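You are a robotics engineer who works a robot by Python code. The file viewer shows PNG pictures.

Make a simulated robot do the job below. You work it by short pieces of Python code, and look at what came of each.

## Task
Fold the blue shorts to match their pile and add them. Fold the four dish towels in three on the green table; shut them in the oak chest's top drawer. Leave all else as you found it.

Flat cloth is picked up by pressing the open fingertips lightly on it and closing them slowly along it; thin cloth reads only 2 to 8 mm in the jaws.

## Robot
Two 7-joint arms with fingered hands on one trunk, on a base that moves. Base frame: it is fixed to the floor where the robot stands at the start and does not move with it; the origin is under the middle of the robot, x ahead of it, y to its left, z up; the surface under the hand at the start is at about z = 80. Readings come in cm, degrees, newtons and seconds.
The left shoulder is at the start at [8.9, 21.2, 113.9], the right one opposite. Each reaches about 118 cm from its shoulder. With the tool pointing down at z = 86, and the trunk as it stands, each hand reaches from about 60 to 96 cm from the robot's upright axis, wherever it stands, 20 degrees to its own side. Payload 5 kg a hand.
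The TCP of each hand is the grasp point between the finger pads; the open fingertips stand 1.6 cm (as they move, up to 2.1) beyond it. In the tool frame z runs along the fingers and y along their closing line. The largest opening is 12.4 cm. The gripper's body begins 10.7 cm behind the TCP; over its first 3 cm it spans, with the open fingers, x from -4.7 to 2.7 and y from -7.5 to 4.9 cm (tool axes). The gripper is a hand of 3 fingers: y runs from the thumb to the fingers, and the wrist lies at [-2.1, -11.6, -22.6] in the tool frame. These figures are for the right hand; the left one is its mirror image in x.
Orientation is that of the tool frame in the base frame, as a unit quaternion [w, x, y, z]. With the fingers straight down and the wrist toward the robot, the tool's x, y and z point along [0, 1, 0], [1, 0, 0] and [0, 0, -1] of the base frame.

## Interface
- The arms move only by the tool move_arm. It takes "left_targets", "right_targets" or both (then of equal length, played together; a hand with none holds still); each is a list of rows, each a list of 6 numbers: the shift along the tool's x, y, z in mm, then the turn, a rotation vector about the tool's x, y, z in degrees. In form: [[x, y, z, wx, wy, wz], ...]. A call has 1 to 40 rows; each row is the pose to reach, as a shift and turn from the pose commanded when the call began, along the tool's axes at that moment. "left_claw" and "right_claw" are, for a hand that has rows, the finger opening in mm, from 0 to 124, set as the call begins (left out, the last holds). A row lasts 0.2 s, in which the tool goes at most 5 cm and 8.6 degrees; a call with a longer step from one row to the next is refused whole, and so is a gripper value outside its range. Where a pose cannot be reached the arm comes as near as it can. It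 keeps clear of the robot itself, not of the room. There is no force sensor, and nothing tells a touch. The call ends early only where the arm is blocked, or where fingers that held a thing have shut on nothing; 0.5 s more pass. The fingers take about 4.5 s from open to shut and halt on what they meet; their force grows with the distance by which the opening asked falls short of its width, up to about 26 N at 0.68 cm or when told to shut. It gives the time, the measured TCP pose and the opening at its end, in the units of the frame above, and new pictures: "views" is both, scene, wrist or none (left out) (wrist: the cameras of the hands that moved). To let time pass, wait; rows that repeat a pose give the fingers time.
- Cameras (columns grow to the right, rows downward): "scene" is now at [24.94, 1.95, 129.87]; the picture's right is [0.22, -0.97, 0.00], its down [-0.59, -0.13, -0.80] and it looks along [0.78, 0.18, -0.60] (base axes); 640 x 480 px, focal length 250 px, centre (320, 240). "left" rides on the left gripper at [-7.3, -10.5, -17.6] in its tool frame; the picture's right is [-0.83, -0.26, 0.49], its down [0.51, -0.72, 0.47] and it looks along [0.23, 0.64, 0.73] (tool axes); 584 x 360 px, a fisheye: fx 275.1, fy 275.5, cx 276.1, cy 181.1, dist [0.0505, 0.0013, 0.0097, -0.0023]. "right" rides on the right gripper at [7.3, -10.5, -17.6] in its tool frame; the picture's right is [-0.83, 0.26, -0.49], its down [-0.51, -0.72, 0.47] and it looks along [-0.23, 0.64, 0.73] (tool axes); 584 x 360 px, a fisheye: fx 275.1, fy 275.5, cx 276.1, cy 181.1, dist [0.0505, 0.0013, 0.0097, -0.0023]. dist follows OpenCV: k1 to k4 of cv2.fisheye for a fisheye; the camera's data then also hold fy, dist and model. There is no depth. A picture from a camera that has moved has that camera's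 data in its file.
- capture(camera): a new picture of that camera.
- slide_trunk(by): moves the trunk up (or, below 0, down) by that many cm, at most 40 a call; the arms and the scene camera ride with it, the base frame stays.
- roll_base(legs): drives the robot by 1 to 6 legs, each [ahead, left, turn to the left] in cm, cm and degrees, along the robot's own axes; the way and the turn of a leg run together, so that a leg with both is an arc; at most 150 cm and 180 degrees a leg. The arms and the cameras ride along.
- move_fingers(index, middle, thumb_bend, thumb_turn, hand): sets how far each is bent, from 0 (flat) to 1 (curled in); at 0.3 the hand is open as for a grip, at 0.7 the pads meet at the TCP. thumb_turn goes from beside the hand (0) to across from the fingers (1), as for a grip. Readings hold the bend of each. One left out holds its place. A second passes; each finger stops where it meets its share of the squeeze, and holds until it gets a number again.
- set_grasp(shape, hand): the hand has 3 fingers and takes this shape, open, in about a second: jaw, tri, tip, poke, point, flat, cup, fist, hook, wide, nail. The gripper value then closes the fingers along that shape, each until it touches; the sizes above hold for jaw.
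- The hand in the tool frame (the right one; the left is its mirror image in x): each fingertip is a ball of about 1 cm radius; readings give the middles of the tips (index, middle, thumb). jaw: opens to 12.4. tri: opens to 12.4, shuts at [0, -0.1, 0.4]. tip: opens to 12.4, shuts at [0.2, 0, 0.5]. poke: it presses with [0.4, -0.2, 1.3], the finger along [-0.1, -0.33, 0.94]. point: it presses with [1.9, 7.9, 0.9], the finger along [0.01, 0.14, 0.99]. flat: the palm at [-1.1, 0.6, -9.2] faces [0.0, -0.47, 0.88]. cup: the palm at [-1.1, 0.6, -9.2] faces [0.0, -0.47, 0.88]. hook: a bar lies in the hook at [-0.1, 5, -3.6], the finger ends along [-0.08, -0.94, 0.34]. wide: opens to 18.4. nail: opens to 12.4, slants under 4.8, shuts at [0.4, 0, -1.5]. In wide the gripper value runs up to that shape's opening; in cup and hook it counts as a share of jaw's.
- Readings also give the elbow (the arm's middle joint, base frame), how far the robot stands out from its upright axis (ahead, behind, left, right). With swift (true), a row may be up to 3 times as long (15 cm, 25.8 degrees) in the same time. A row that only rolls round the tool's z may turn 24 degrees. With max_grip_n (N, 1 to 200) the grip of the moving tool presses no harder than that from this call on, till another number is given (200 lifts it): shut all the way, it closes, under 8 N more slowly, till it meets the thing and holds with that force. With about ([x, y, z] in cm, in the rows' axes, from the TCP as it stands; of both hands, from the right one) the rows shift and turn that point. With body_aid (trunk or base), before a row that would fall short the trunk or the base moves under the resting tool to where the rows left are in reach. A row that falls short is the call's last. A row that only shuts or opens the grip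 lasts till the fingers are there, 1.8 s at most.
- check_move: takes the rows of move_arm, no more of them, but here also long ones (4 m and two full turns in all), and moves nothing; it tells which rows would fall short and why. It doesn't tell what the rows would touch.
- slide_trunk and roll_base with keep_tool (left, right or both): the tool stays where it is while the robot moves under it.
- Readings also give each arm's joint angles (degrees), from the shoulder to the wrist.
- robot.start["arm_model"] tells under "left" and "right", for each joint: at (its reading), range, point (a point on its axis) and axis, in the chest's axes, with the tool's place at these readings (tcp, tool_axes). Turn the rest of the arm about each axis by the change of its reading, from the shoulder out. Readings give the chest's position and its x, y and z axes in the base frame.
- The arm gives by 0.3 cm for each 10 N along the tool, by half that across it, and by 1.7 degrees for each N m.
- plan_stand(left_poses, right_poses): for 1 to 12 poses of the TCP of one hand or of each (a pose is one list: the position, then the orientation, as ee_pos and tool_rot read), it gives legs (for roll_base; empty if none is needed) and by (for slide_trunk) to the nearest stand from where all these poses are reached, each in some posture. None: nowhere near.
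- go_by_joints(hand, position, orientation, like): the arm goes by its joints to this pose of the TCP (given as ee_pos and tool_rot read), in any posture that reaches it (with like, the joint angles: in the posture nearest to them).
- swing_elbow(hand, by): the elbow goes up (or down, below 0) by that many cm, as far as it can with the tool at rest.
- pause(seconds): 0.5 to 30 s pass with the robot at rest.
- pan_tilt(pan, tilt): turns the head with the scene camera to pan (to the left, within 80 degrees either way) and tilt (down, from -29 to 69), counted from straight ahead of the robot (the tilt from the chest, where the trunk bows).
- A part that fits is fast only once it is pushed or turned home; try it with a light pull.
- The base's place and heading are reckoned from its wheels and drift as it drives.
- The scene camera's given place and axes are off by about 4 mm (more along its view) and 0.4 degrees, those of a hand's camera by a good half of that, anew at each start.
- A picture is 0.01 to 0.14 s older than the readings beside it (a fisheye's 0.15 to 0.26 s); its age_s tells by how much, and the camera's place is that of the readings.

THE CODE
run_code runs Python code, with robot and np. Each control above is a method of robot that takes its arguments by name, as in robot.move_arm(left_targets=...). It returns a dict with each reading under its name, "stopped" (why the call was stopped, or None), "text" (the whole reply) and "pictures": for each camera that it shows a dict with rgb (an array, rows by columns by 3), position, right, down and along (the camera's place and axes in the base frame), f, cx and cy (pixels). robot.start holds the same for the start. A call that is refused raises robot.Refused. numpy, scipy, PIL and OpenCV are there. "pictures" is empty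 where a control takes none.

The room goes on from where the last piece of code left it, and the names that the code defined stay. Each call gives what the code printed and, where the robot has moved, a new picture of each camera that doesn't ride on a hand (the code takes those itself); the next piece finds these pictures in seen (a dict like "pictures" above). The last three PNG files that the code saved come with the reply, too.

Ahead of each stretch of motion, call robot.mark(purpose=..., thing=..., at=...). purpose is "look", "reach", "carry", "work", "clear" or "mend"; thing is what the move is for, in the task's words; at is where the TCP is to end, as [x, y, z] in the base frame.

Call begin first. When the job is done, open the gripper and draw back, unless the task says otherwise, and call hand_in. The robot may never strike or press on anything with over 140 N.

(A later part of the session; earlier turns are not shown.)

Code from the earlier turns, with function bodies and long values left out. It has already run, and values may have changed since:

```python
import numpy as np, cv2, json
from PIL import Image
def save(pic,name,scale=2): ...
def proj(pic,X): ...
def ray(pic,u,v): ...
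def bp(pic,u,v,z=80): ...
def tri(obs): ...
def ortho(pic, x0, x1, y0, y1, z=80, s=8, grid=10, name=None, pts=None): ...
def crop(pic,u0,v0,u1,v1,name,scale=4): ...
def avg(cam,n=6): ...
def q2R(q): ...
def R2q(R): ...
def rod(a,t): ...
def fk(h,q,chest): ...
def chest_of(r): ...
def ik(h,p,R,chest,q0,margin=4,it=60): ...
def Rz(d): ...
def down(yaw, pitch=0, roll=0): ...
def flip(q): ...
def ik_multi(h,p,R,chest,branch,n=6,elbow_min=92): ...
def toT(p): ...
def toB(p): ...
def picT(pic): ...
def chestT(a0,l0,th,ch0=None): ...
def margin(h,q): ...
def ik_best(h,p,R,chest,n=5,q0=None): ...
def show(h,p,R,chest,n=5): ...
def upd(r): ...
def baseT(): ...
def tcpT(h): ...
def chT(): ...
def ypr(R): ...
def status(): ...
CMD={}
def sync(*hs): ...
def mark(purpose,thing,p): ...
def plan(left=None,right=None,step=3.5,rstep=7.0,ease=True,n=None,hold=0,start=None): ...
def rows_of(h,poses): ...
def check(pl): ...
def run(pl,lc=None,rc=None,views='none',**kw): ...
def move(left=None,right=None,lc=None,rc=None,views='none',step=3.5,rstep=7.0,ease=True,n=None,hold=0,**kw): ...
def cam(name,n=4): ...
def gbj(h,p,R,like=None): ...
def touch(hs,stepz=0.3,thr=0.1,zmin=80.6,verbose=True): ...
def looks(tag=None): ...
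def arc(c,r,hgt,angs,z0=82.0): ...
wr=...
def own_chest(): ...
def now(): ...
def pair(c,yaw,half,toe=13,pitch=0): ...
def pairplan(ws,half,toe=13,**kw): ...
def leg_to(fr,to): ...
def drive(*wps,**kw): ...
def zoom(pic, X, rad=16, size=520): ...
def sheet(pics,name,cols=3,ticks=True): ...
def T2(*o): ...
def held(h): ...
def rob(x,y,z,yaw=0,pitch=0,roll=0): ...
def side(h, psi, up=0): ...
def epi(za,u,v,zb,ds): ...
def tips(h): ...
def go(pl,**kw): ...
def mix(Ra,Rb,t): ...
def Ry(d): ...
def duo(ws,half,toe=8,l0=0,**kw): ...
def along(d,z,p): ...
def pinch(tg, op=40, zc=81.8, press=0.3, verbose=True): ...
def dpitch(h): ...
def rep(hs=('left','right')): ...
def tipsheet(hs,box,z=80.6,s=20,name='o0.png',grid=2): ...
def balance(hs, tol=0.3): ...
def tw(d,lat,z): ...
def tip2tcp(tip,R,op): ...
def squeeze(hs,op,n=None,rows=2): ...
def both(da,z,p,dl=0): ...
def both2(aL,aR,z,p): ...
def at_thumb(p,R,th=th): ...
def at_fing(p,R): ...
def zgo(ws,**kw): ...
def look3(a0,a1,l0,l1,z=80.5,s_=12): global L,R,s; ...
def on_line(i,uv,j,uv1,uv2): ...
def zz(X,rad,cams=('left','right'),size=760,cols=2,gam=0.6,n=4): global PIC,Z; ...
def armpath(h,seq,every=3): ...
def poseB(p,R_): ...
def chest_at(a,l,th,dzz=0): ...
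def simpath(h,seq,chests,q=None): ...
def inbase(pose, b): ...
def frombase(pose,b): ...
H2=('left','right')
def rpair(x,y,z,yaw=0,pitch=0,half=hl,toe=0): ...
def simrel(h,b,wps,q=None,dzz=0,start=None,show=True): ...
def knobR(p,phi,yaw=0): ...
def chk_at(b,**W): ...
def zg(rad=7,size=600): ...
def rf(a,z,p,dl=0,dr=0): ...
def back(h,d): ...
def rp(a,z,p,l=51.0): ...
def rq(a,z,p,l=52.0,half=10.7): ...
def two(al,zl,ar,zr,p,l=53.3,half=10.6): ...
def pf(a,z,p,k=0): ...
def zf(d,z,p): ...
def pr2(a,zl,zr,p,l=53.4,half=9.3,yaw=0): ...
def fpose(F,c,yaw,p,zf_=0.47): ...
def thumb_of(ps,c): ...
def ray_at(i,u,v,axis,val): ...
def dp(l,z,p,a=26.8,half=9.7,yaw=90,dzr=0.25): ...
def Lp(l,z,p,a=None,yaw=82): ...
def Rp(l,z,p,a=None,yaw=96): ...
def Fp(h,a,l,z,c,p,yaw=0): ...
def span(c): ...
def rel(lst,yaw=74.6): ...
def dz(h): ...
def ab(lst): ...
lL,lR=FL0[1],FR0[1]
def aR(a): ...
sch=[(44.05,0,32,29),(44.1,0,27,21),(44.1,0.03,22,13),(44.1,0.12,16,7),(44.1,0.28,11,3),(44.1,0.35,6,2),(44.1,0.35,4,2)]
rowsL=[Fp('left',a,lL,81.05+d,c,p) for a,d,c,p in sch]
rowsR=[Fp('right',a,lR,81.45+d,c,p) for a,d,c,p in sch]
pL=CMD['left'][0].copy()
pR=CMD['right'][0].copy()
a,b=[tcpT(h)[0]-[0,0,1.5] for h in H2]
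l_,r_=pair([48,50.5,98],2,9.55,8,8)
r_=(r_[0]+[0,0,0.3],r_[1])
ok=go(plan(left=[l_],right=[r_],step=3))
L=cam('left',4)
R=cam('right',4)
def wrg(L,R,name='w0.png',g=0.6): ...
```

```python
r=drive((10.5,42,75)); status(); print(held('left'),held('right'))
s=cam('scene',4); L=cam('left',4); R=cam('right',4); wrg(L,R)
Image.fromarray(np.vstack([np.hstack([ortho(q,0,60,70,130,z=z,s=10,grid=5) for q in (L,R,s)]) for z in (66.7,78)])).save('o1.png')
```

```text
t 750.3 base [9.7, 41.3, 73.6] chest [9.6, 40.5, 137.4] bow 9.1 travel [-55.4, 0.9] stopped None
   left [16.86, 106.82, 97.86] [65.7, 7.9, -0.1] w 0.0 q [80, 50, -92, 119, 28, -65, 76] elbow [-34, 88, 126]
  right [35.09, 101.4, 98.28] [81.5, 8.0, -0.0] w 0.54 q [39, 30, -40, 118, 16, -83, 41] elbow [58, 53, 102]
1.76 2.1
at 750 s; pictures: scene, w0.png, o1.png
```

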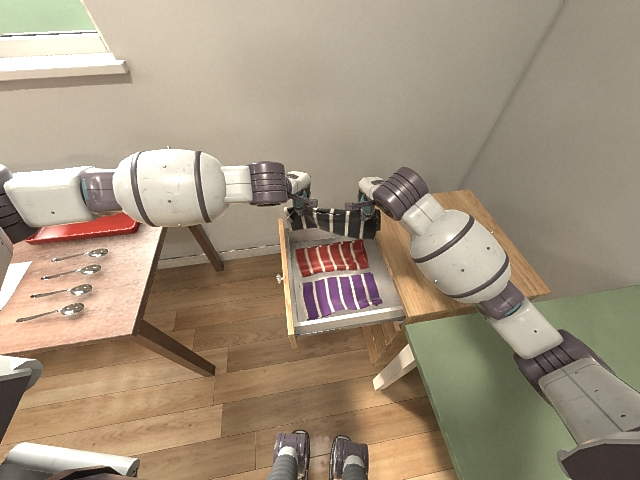

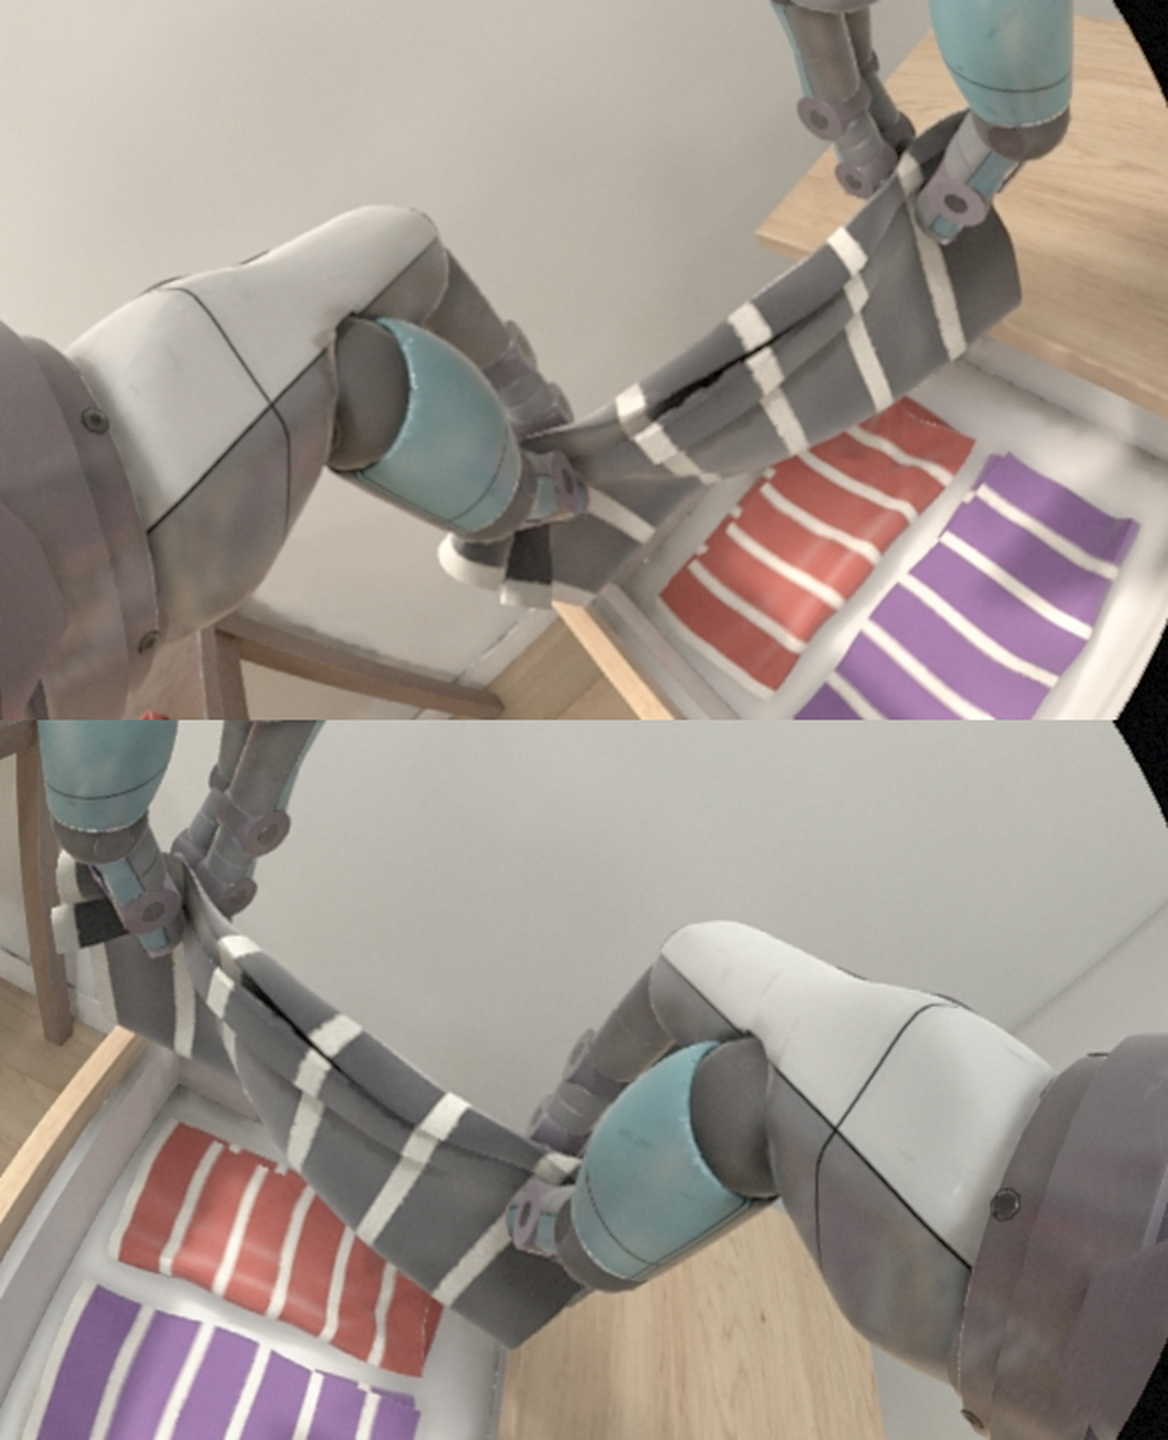

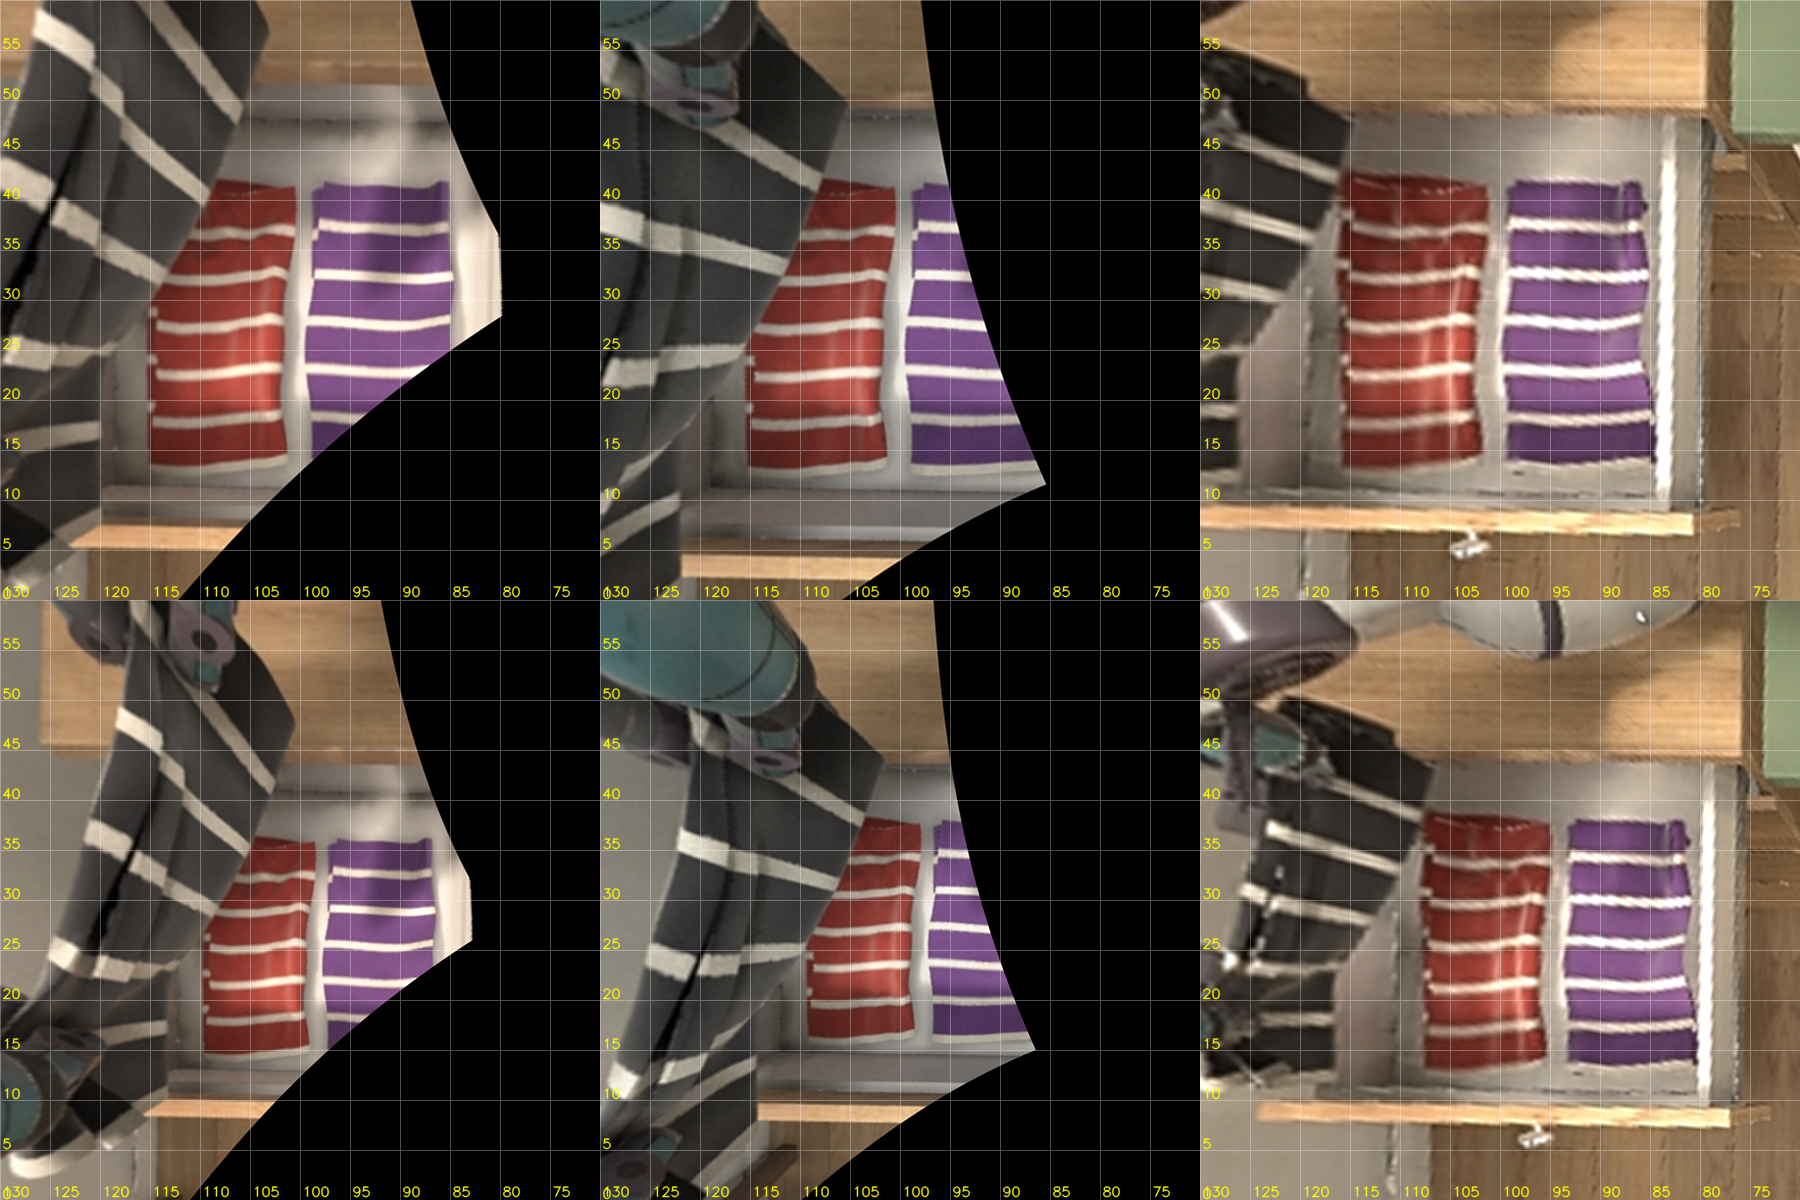

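```python
mid=(tcpT('left')[0]+tcpT('right')[0])/2
rel([((590,608),(112,1028)),((648,543),(185,1056)),((710,481),(240,1092)),((800,450),(293,1173)),((886,404),(365,1241)),((958,356),(441,1303)),((1020,303),(512,1350))],73.6)
print('lip'); rel([((662,458),(218,1008)),((770,388),(308,1092)),((857,308),(412,1162))],73.6)
print('mountain'); rel([((627,391),(236,937)),((740,308),(347,1020)),((838,230),(455,1098))],73.6)
print('left end'); rel([((503,600),(58,950)),((445,570),(62,895))],73.6)
```

```text
[ -0.5  13.9 -10.7] [[-0.2, -0.4], [-0.3, 0.4]]
[  0.8   9.3 -10.2] [[-0.8, -1.3], [-1.0, 1.1]]
[ 0.1  4.7 -7.7] [[0.3, 0.5], [0.3, -0.4]]
[-0.9  0.2 -9. ] [[0.9, 1.1], [0.8, -1.1]]
[-1.5 -4.6 -9.3] [[0.1, 0.2], [0.1, -0.2]]
[ -1.7  -9.6 -10.2] [[-0.0, 0.0], [0.0, 0.0]]
[ -2.4 -13.8  -9. ] [[-0.0, -0.0], [0.0, 0.0]]
lip
[-1.6  5.5 -1.2] [[-0.7, -0.9], [-0.7, 0.9]]
[-1.5  0.6 -1.8] [[-0.3, -0.4], [-0.3, 0.4]]
[-1.  -4.3 -2. ] [[0.2, 0.3], [0.2, -0.3]]
mountain
[-2.   4.9  3.2] [[-0.1, -0.0], [-0.0, 0.1]]
[-1.2  0.3  2.5] [[-0.5, -0.6], [-0.4, 0.6]]
[-1.1 -4.2  2.4] [[-0.4, -0.5], [-0.4, 0.6]]
left end
[-2.7 14.3 -3.1] [[5.0, 5.4], [3.6, -6.1]]
[-2.  14.7 -0.4] [[7.6, 6.9], [4.1, -8.8]]
at 750 s; pictures: none, as the robot has not moved
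```

```python
AL,AR=17.9,37.0
mark('carry','black dish towel',[27.4,106.4,67.7])
ok=go(plan(left=[Lp(112.3,90,14),Lp(114.4,80.0,17)],right=[Rp(112,90.3,14),Rp(116.2,80.3,17)],step=3)); print(ok,held('left'),held('right'))
s=cam('scene',4); L=cam('left',3); R=cam('right',3); wrg(L,R)
Image.fromarray(np.hstack([ortho(q,5,50,90,128,z=68,s=15,grid=5) for q in (L,R,s)])).save('o1.png')
```

```text
True 1.76 2.11
at 753 s; pictures: scene, w0.png, o1.png
```

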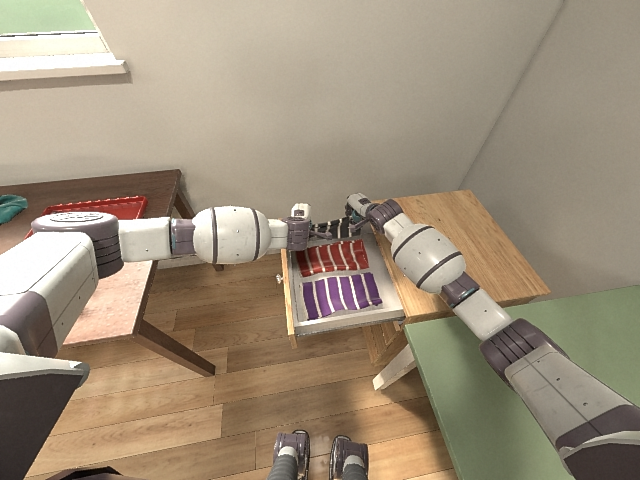

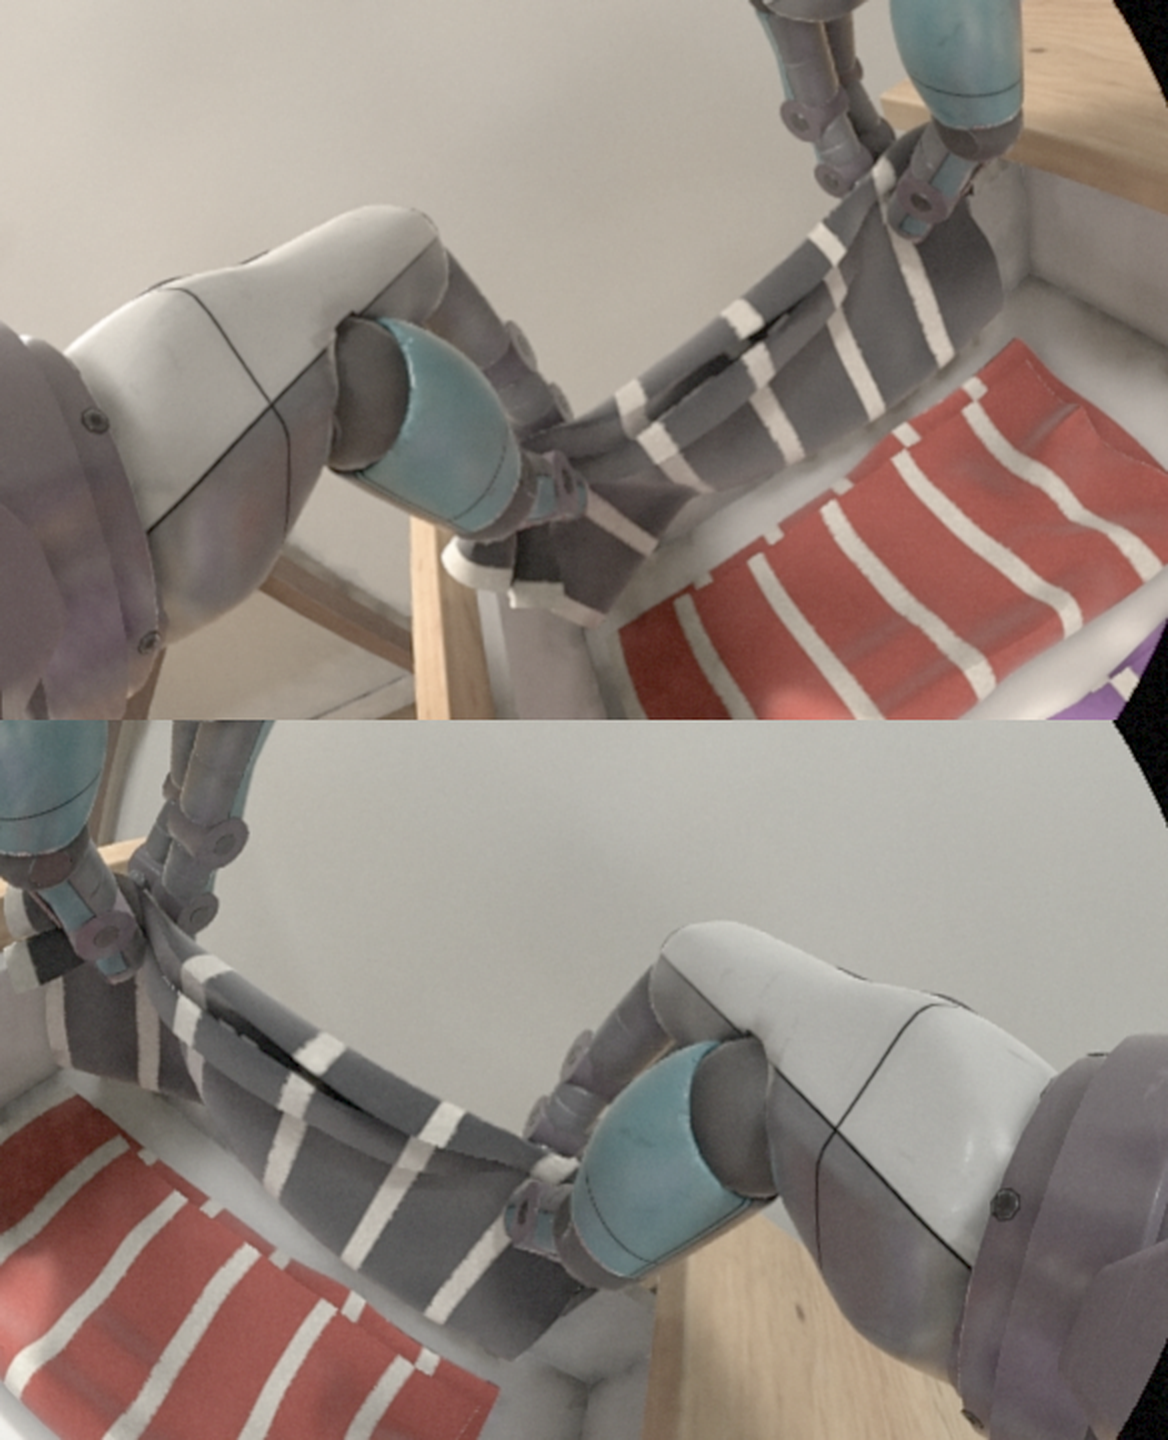

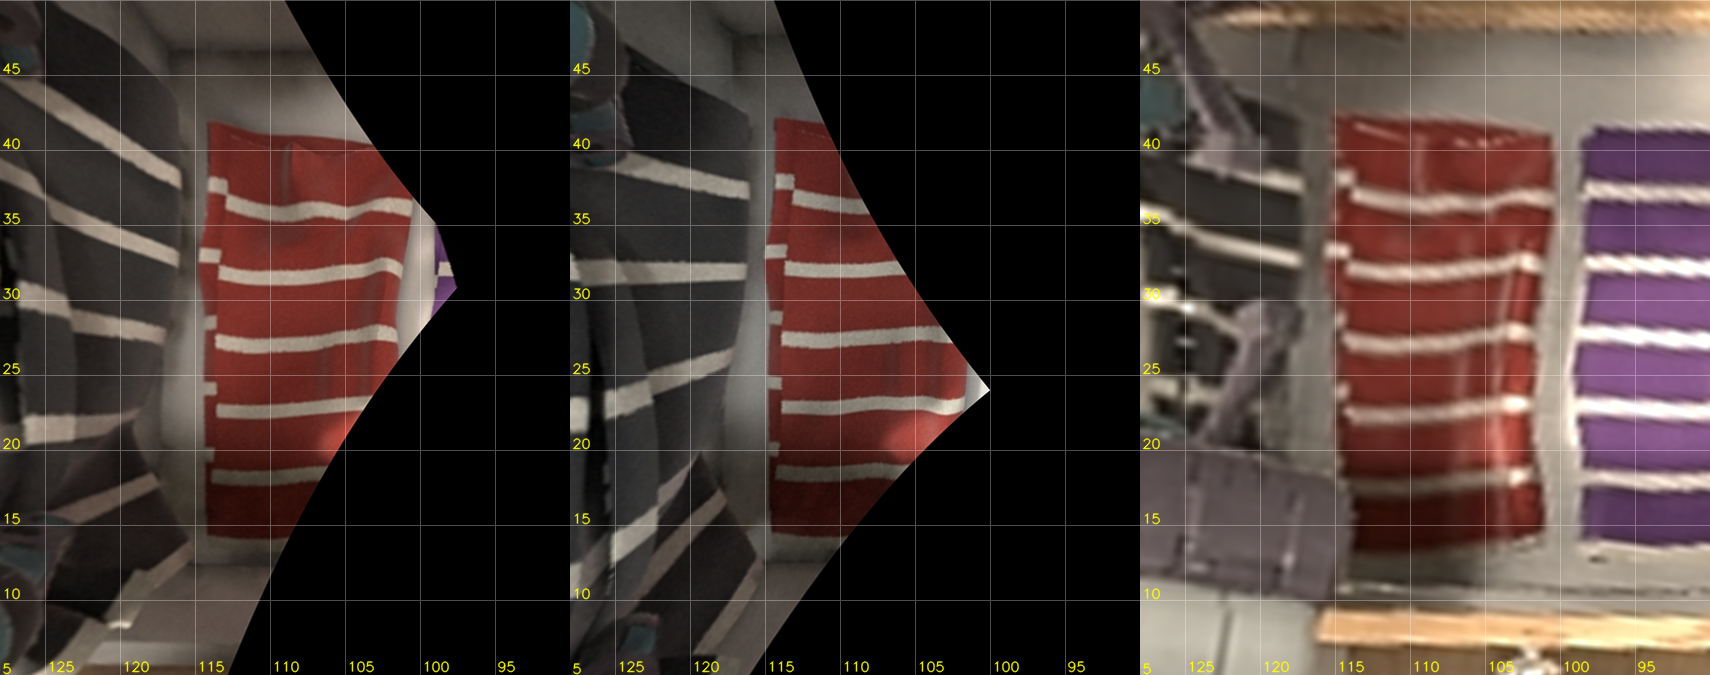

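```python
WL=[Lp(114.0,76.9,16),Lp(111.4,75.1,13),Lp(108.3,72.1,10),Lp(106.3,69.6,6),Lp(106.2,67.6,4)]
WR=[Rp(115.7,77.2,16),Rp(112.4,75.6,13),Rp(108.7,72.5,10),Rp(106.6,70.0,6),Rp(106.5,68.0,4)]
ok=go(plan(left=WL,right=WR,step=2.0)); print(ok,held('left'),held('right')); rep()
s=cam('scene',4); L=cam('left',3); R=cam('right',3); wrg(L,R)
Image.fromarray(np.hstack([ortho(q,5,50,90,128,z=67.3,s=15,grid=5) for q in (L,R,s)])).save('o1.png')
```

```text
True 1.69 2.11
    left z 67.72 dz 0.12 dpitch -0.10 w 0.00 tips y,z [(0.78, 0.6), (0.36, 0.36), (-1.12, 0.46)]
    right z 68.20 dz 0.20 dpitch -0.04 w 0.23 tips y,z [(1.0, 0.49), (0.97, 0.46), (-1.13, 0.35)]
at 756 s; pictures: scene, w0.png, o1.png
```

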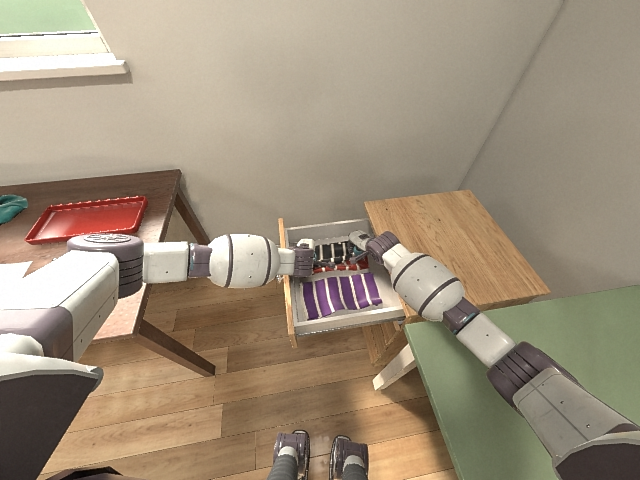

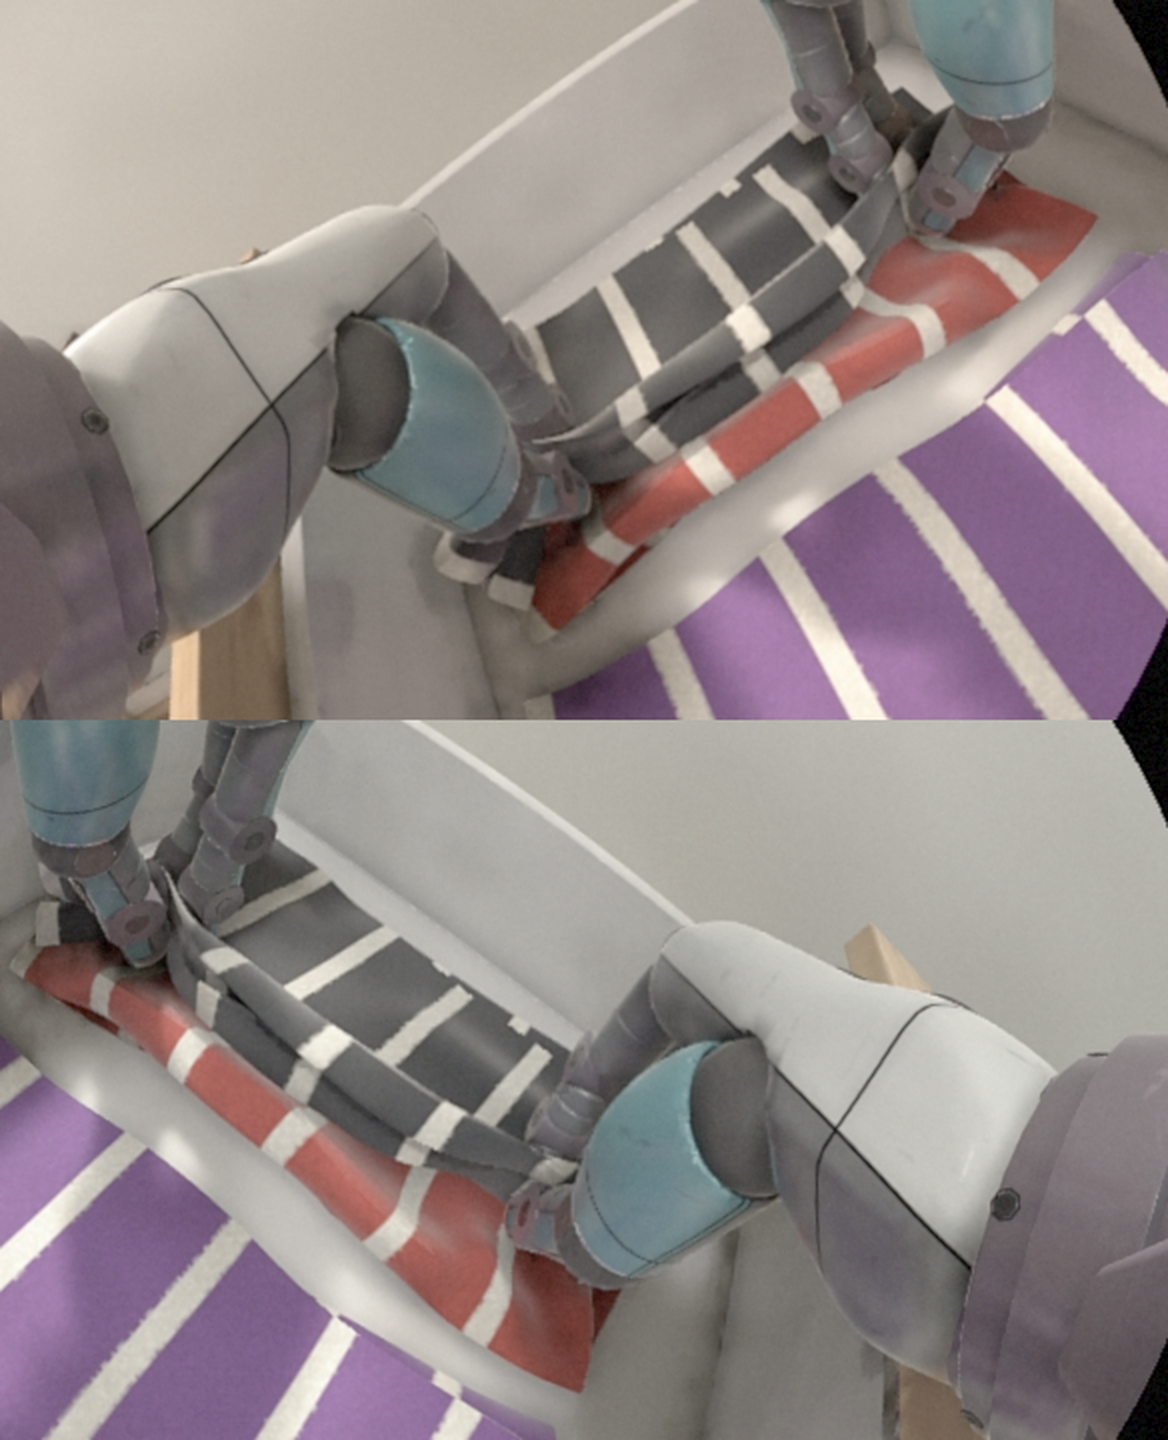

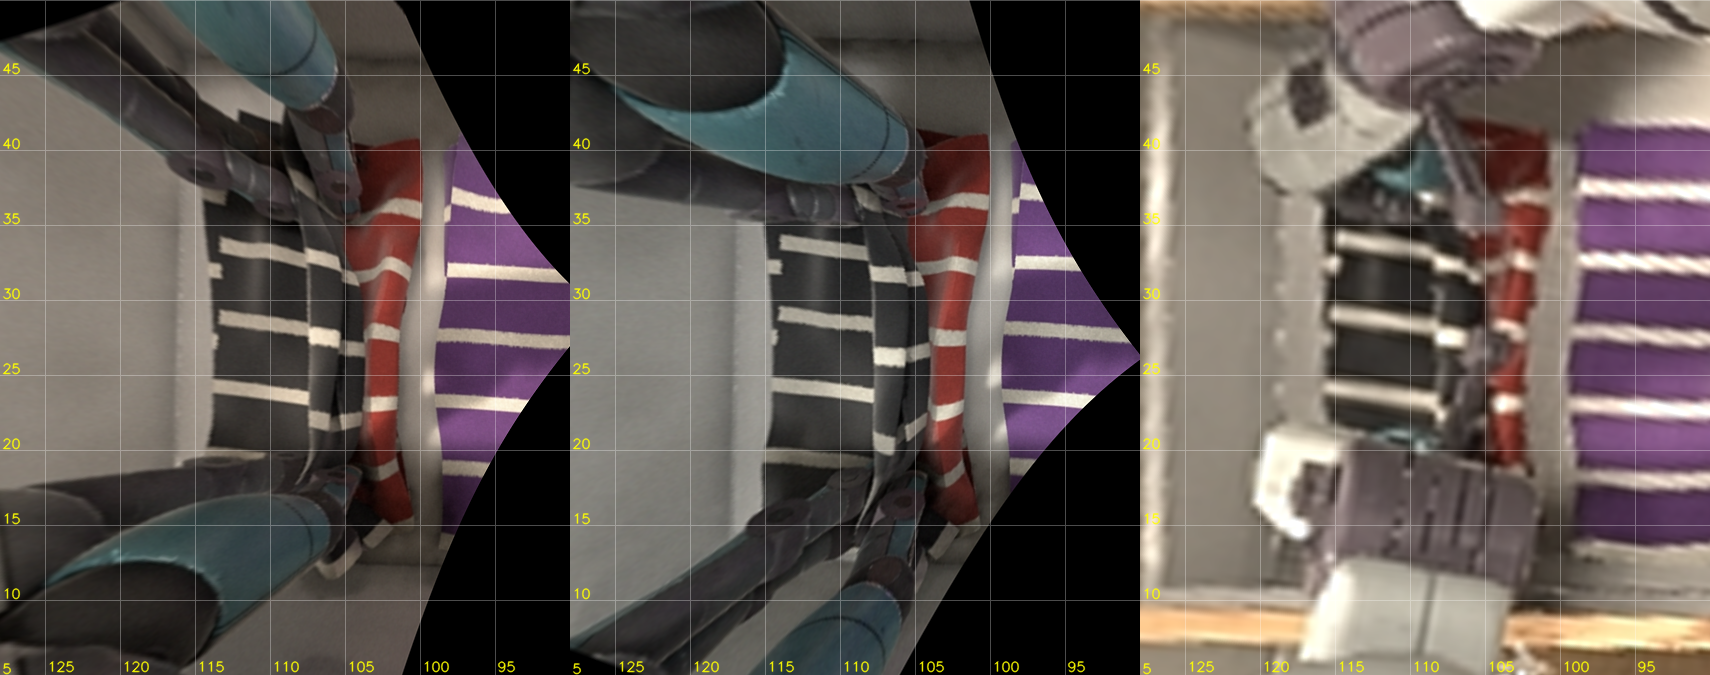

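```python
cs=[8,13,19,24,29,32]
rowsL=[fpose([18.0,107.3,67.55+0.14*i],c,82,3-1.2*i) for i,c in enumerate(cs)]
rowsR=[fpose([36.9,107.7,68.0+0.14*i],c,96,3-1.2*i) for i,c in enumerate(cs)]
mark('clear','black dish towel',[27.4,103.5,78])
ok=go({'left':rowsL,'right':rowsR},lc=32,rc=32); rep()
sync()
ok=ok and go(plan(left=[Lp(103.6,70,-1,a=17.6),Lp(102.6,73,1,a=17.6),Lp(103,78,5,a=17.7)],right=[Rp(104,70.5,-1,a=37.1),Rp(103,73.5,1,a=37.0),Rp(103,78.4,5,a=37,yaw=98)],step=2.0))
s=cam('scene',4); L=cam('left',4); R=cam('right',4); wrg(L,R)
Image.fromarray(np.hstack([ortho(q,5,50,85,123,z=67.5,s=15,grid=5) for q in (L,R,s)])).save('o1.png')
```

```text
left z 68.98 dz 0.13 dpitch -0.09 w 3.33 tips y,z [(2.61, 0.5), (2.68, 0.5), (-2.7, 0.29)]
    right z 69.31 dz 0.01 dpitch 0.08 w 3.28 tips y,z [(2.47, 0.39), (2.52, 0.52), (-2.64, 0.27)]
at 760 s; pictures: scene, w0.png, o1.png
```

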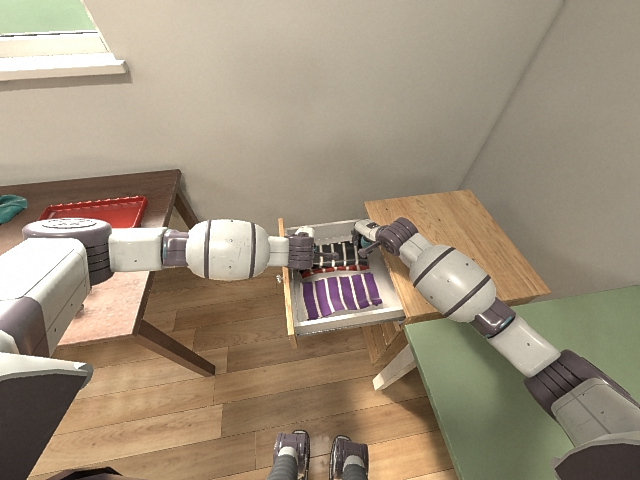

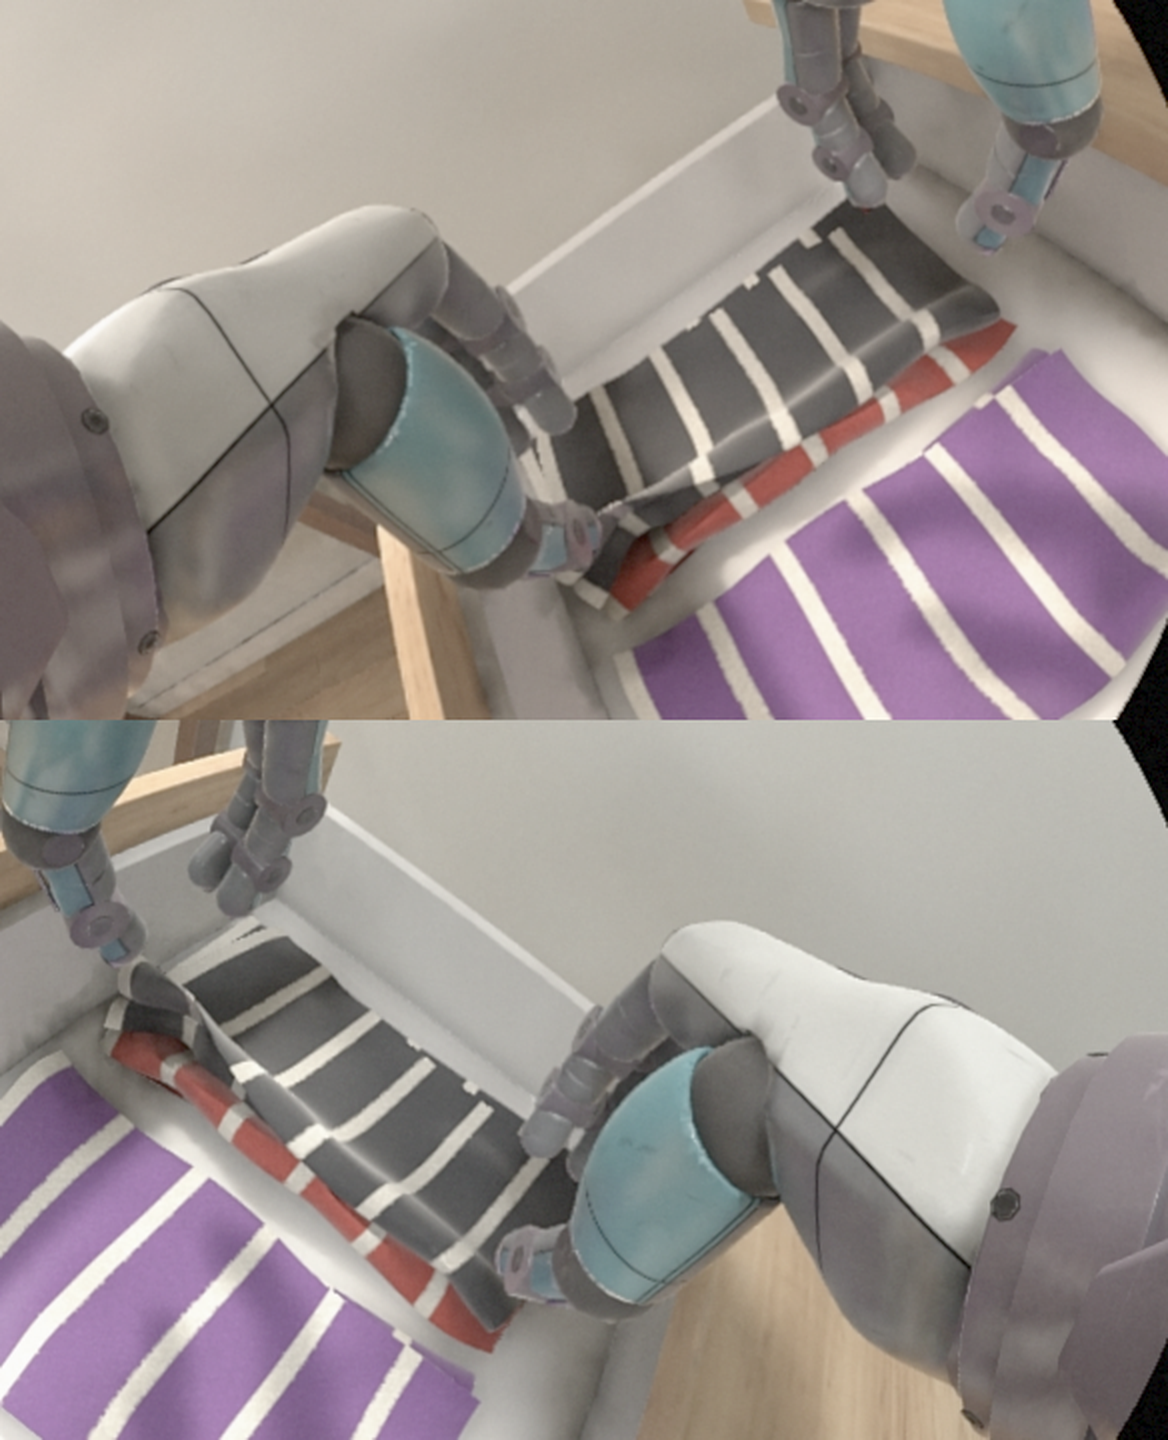

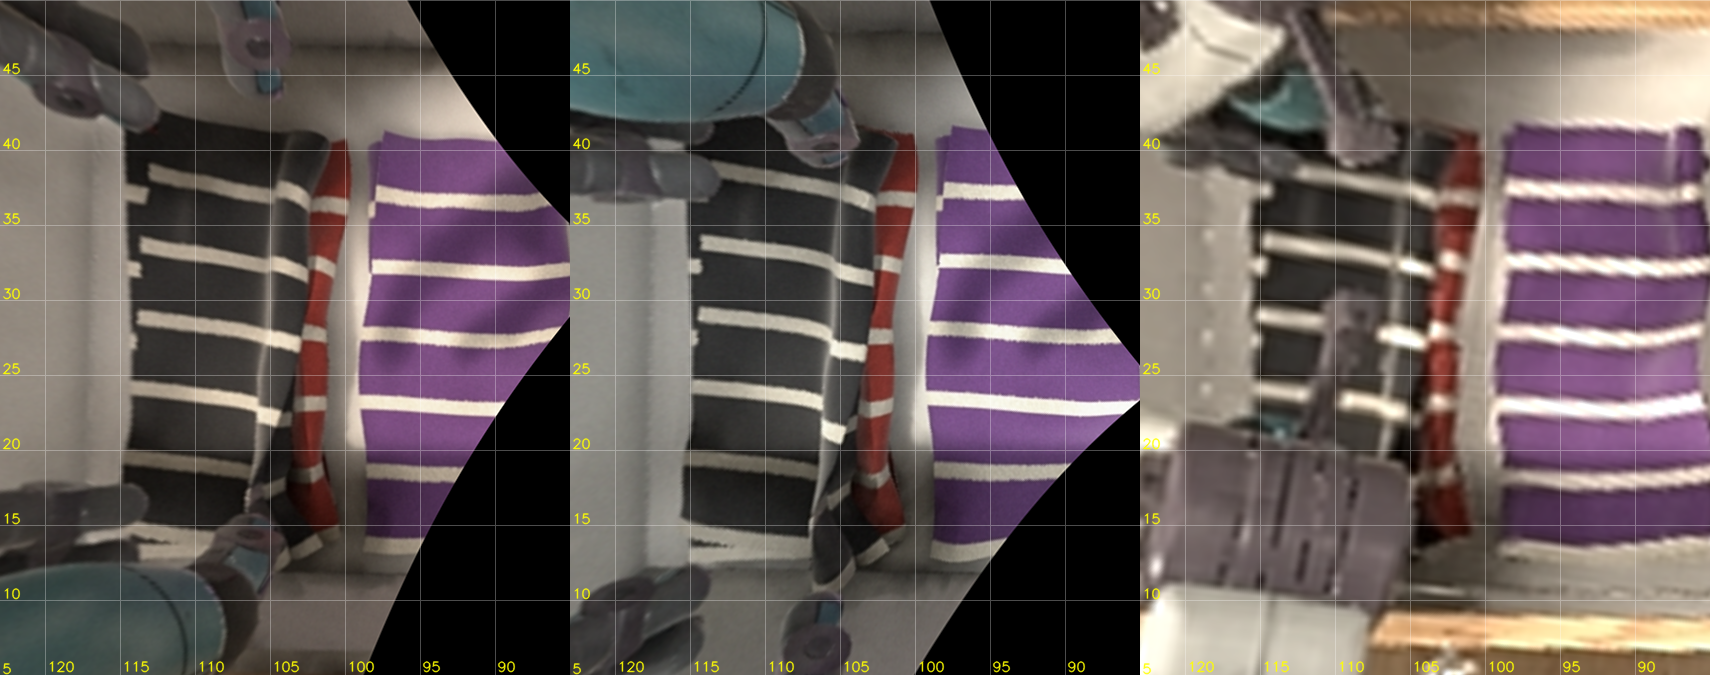

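```python
A=np.array([17,104.5,68.5]);B=np.array([37,104.5,68.]);C=np.array([27,104.5,68.5])
zz([A,A,C,C,B,B],6.5,cams=('left','right')*3,size=600,cols=2,gam=0.45,n=6)
```

```text
at 760 s; pictures: z.png
```

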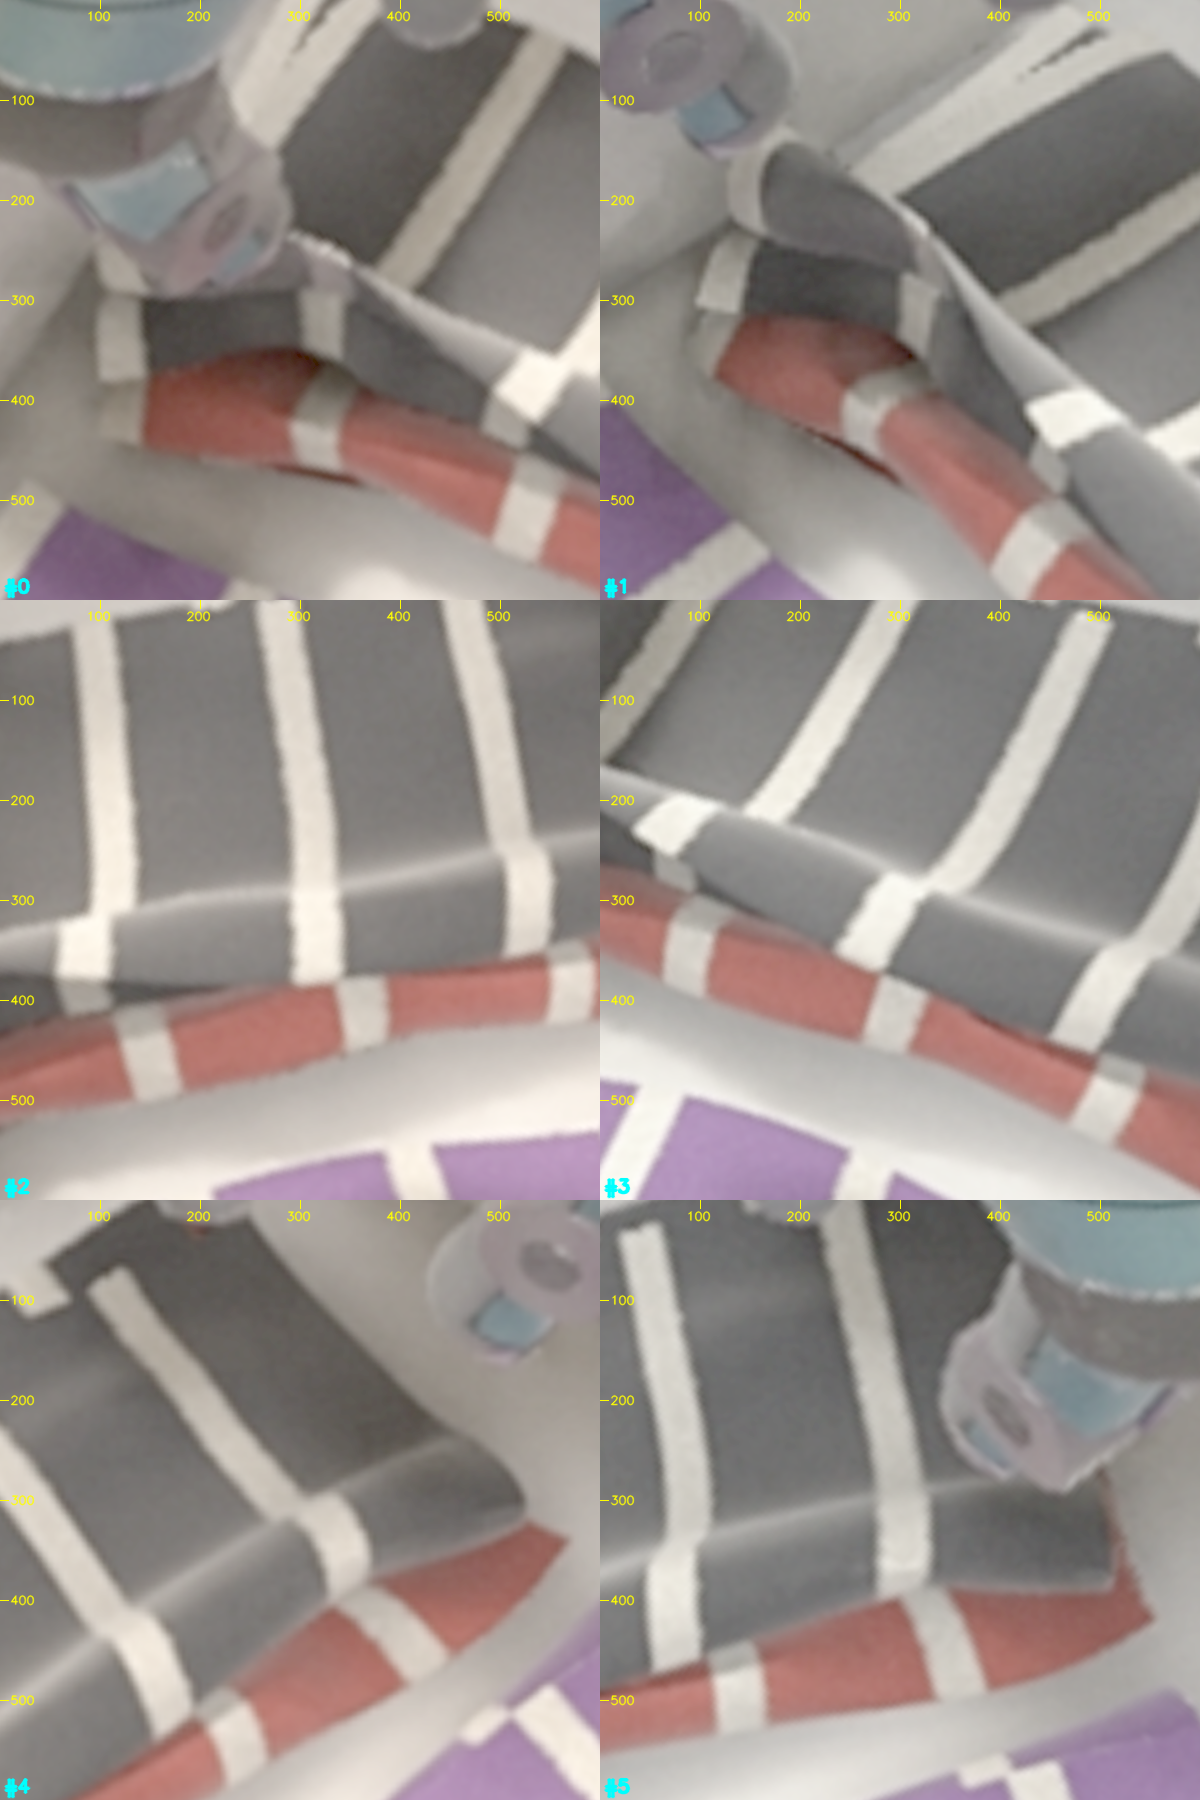

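```python
print('s1 top, fold, hem, red'); T2((0,330,255),(1,318,228)); T2((0,325,292),(1,325,285)); T2((0,322,355),(1,318,350)); T2((0,315,425),(1,265,410)); T2((0,122,378),(1,120,308))
print('s2 top, fold, hem, red'); T2((2,85,318),(3,90,200)); T2((2,82,378),(3,58,240)); T2((2,88,412),(3,76,285)); T2((2,147,440),(3,88,335)); T2((2,158,497),(3,83,385))
print('s3 top, fold, red'); T2((2,316,292),(3,298,277)); T2((2,317,383),(3,258,358)); T2((2,366,448),(3,285,448))
print('s4 top, fold'); T2((4,138,415),(5,80,340)); T2((4,173,528),(5,75,470))
print('s5 top, fold, red'); T2((4,318,305),(5,300,290)); T2((4,348,392),(5,305,392)); T2((4,425,468),(5,360,495))
print('far'); T2((4,107,78),(5,40,30))
```

```text
s1 top, fold, hem, red
[ 17.9 103.9  72. ] [[3.0, -7.9], [-5.2, 6.6]]
[ 17.6 104.5  69.4] [[2.0, -5.4], [-3.6, 4.5]]
[ 17.8 104.1  67.5] [[3.0, -7.6], [-5.3, 6.3]]
[ 18.4 102.   68.3] [[0.9, -2.4], [-1.7, 2.0]]
[ 14.1 101.7  68. ] [[2.5, -6.1], [-4.3, 4.7]]
s2 top, fold, hem, red
[ 22.5 104.2  70.5] [[-1.4, -5.9], [-1.5, 5.6]]
[ 22.2 103.1  70.4] [[-2.1, -10.2], [-2.9, 9.5]]
[ 22.  103.5  67.9] [[-1.5, -6.8], [-1.9, 6.4]]
[ 23.1 102.   69. ] [[-1.0, -4.2], [-1.2, 4.0]]
[ 23.1 101.3  67.8] [[-1.6, -7.4], [-2.2, 6.9]]
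s3 top, fold, red
[ 27.1 103.8  70.3] [[-1.9, -8.9], [-2.5, 8.7]]
[ 26.7 102.3  69.3] [[-1.9, -8.8], [-2.6, 8.6]]
[ 27.6 101.4  67.4] [[-1.5, -6.5], [-1.9, 6.4]]
s4 top, fold
[ 32.2 104.4  69.1] [[-7.3, -10.2], [3.5, 11.6]]
[ 31.3 102.2  68.2] [[-3.1, -3.8], [1.5, 4.5]]
s5 top, fold, red
[ 36.9 104.1  68.6] [[-7.2, -10.0], [3.5, 11.9]]
[ 36.4 102.5  67.3] [[-4.1, -5.1], [2.1, 6.2]]
[ 36.9 100.6  65.9] [[-1.7, -1.9], [0.9, 2.4]]
far
[ 33.  104.9  77.7] [[-11.1, -19.1], [5.8, 21.8]]
at 760 s; pictures: none, as the robot has not moved
```

```python
sync()
WL=[Lp(106.3,74,2,a=18),Lp(107.0,70.8,1.5,a=18),Lp(108.1,67.45,1,a=18)]
mark('work','black dish towel',WL[-1][0])
ok=go(plan(left=WL,step=1.5,hold=1)); rep(); print(np.round(tips('left'),2))
A=np.array([17,106,67.5]);C=np.array([27,106,67.5])
zz([A,A,C,C],9,cams=('left','right')*2,size=600,cols=2,gam=0.45)
```

```text
left z 67.60 dz 0.15 dpitch 0.04 w 3.10 tips y,z [(2.61, 0.5), (2.68, 0.5), (-2.7, 0.4)]
    right z 78.39 dz -0.02 dpitch -0.11 w 3.28 tips y,z [(2.47, 0.39), (2.52, 0.52), (-2.64, 0.27)]
[[ 19.33 110.57  67.15]
 [ 17.03 110.96  67.15]
 [ 17.81 105.42  67.15]]
at 763 s; pictures: scene, z.png
```

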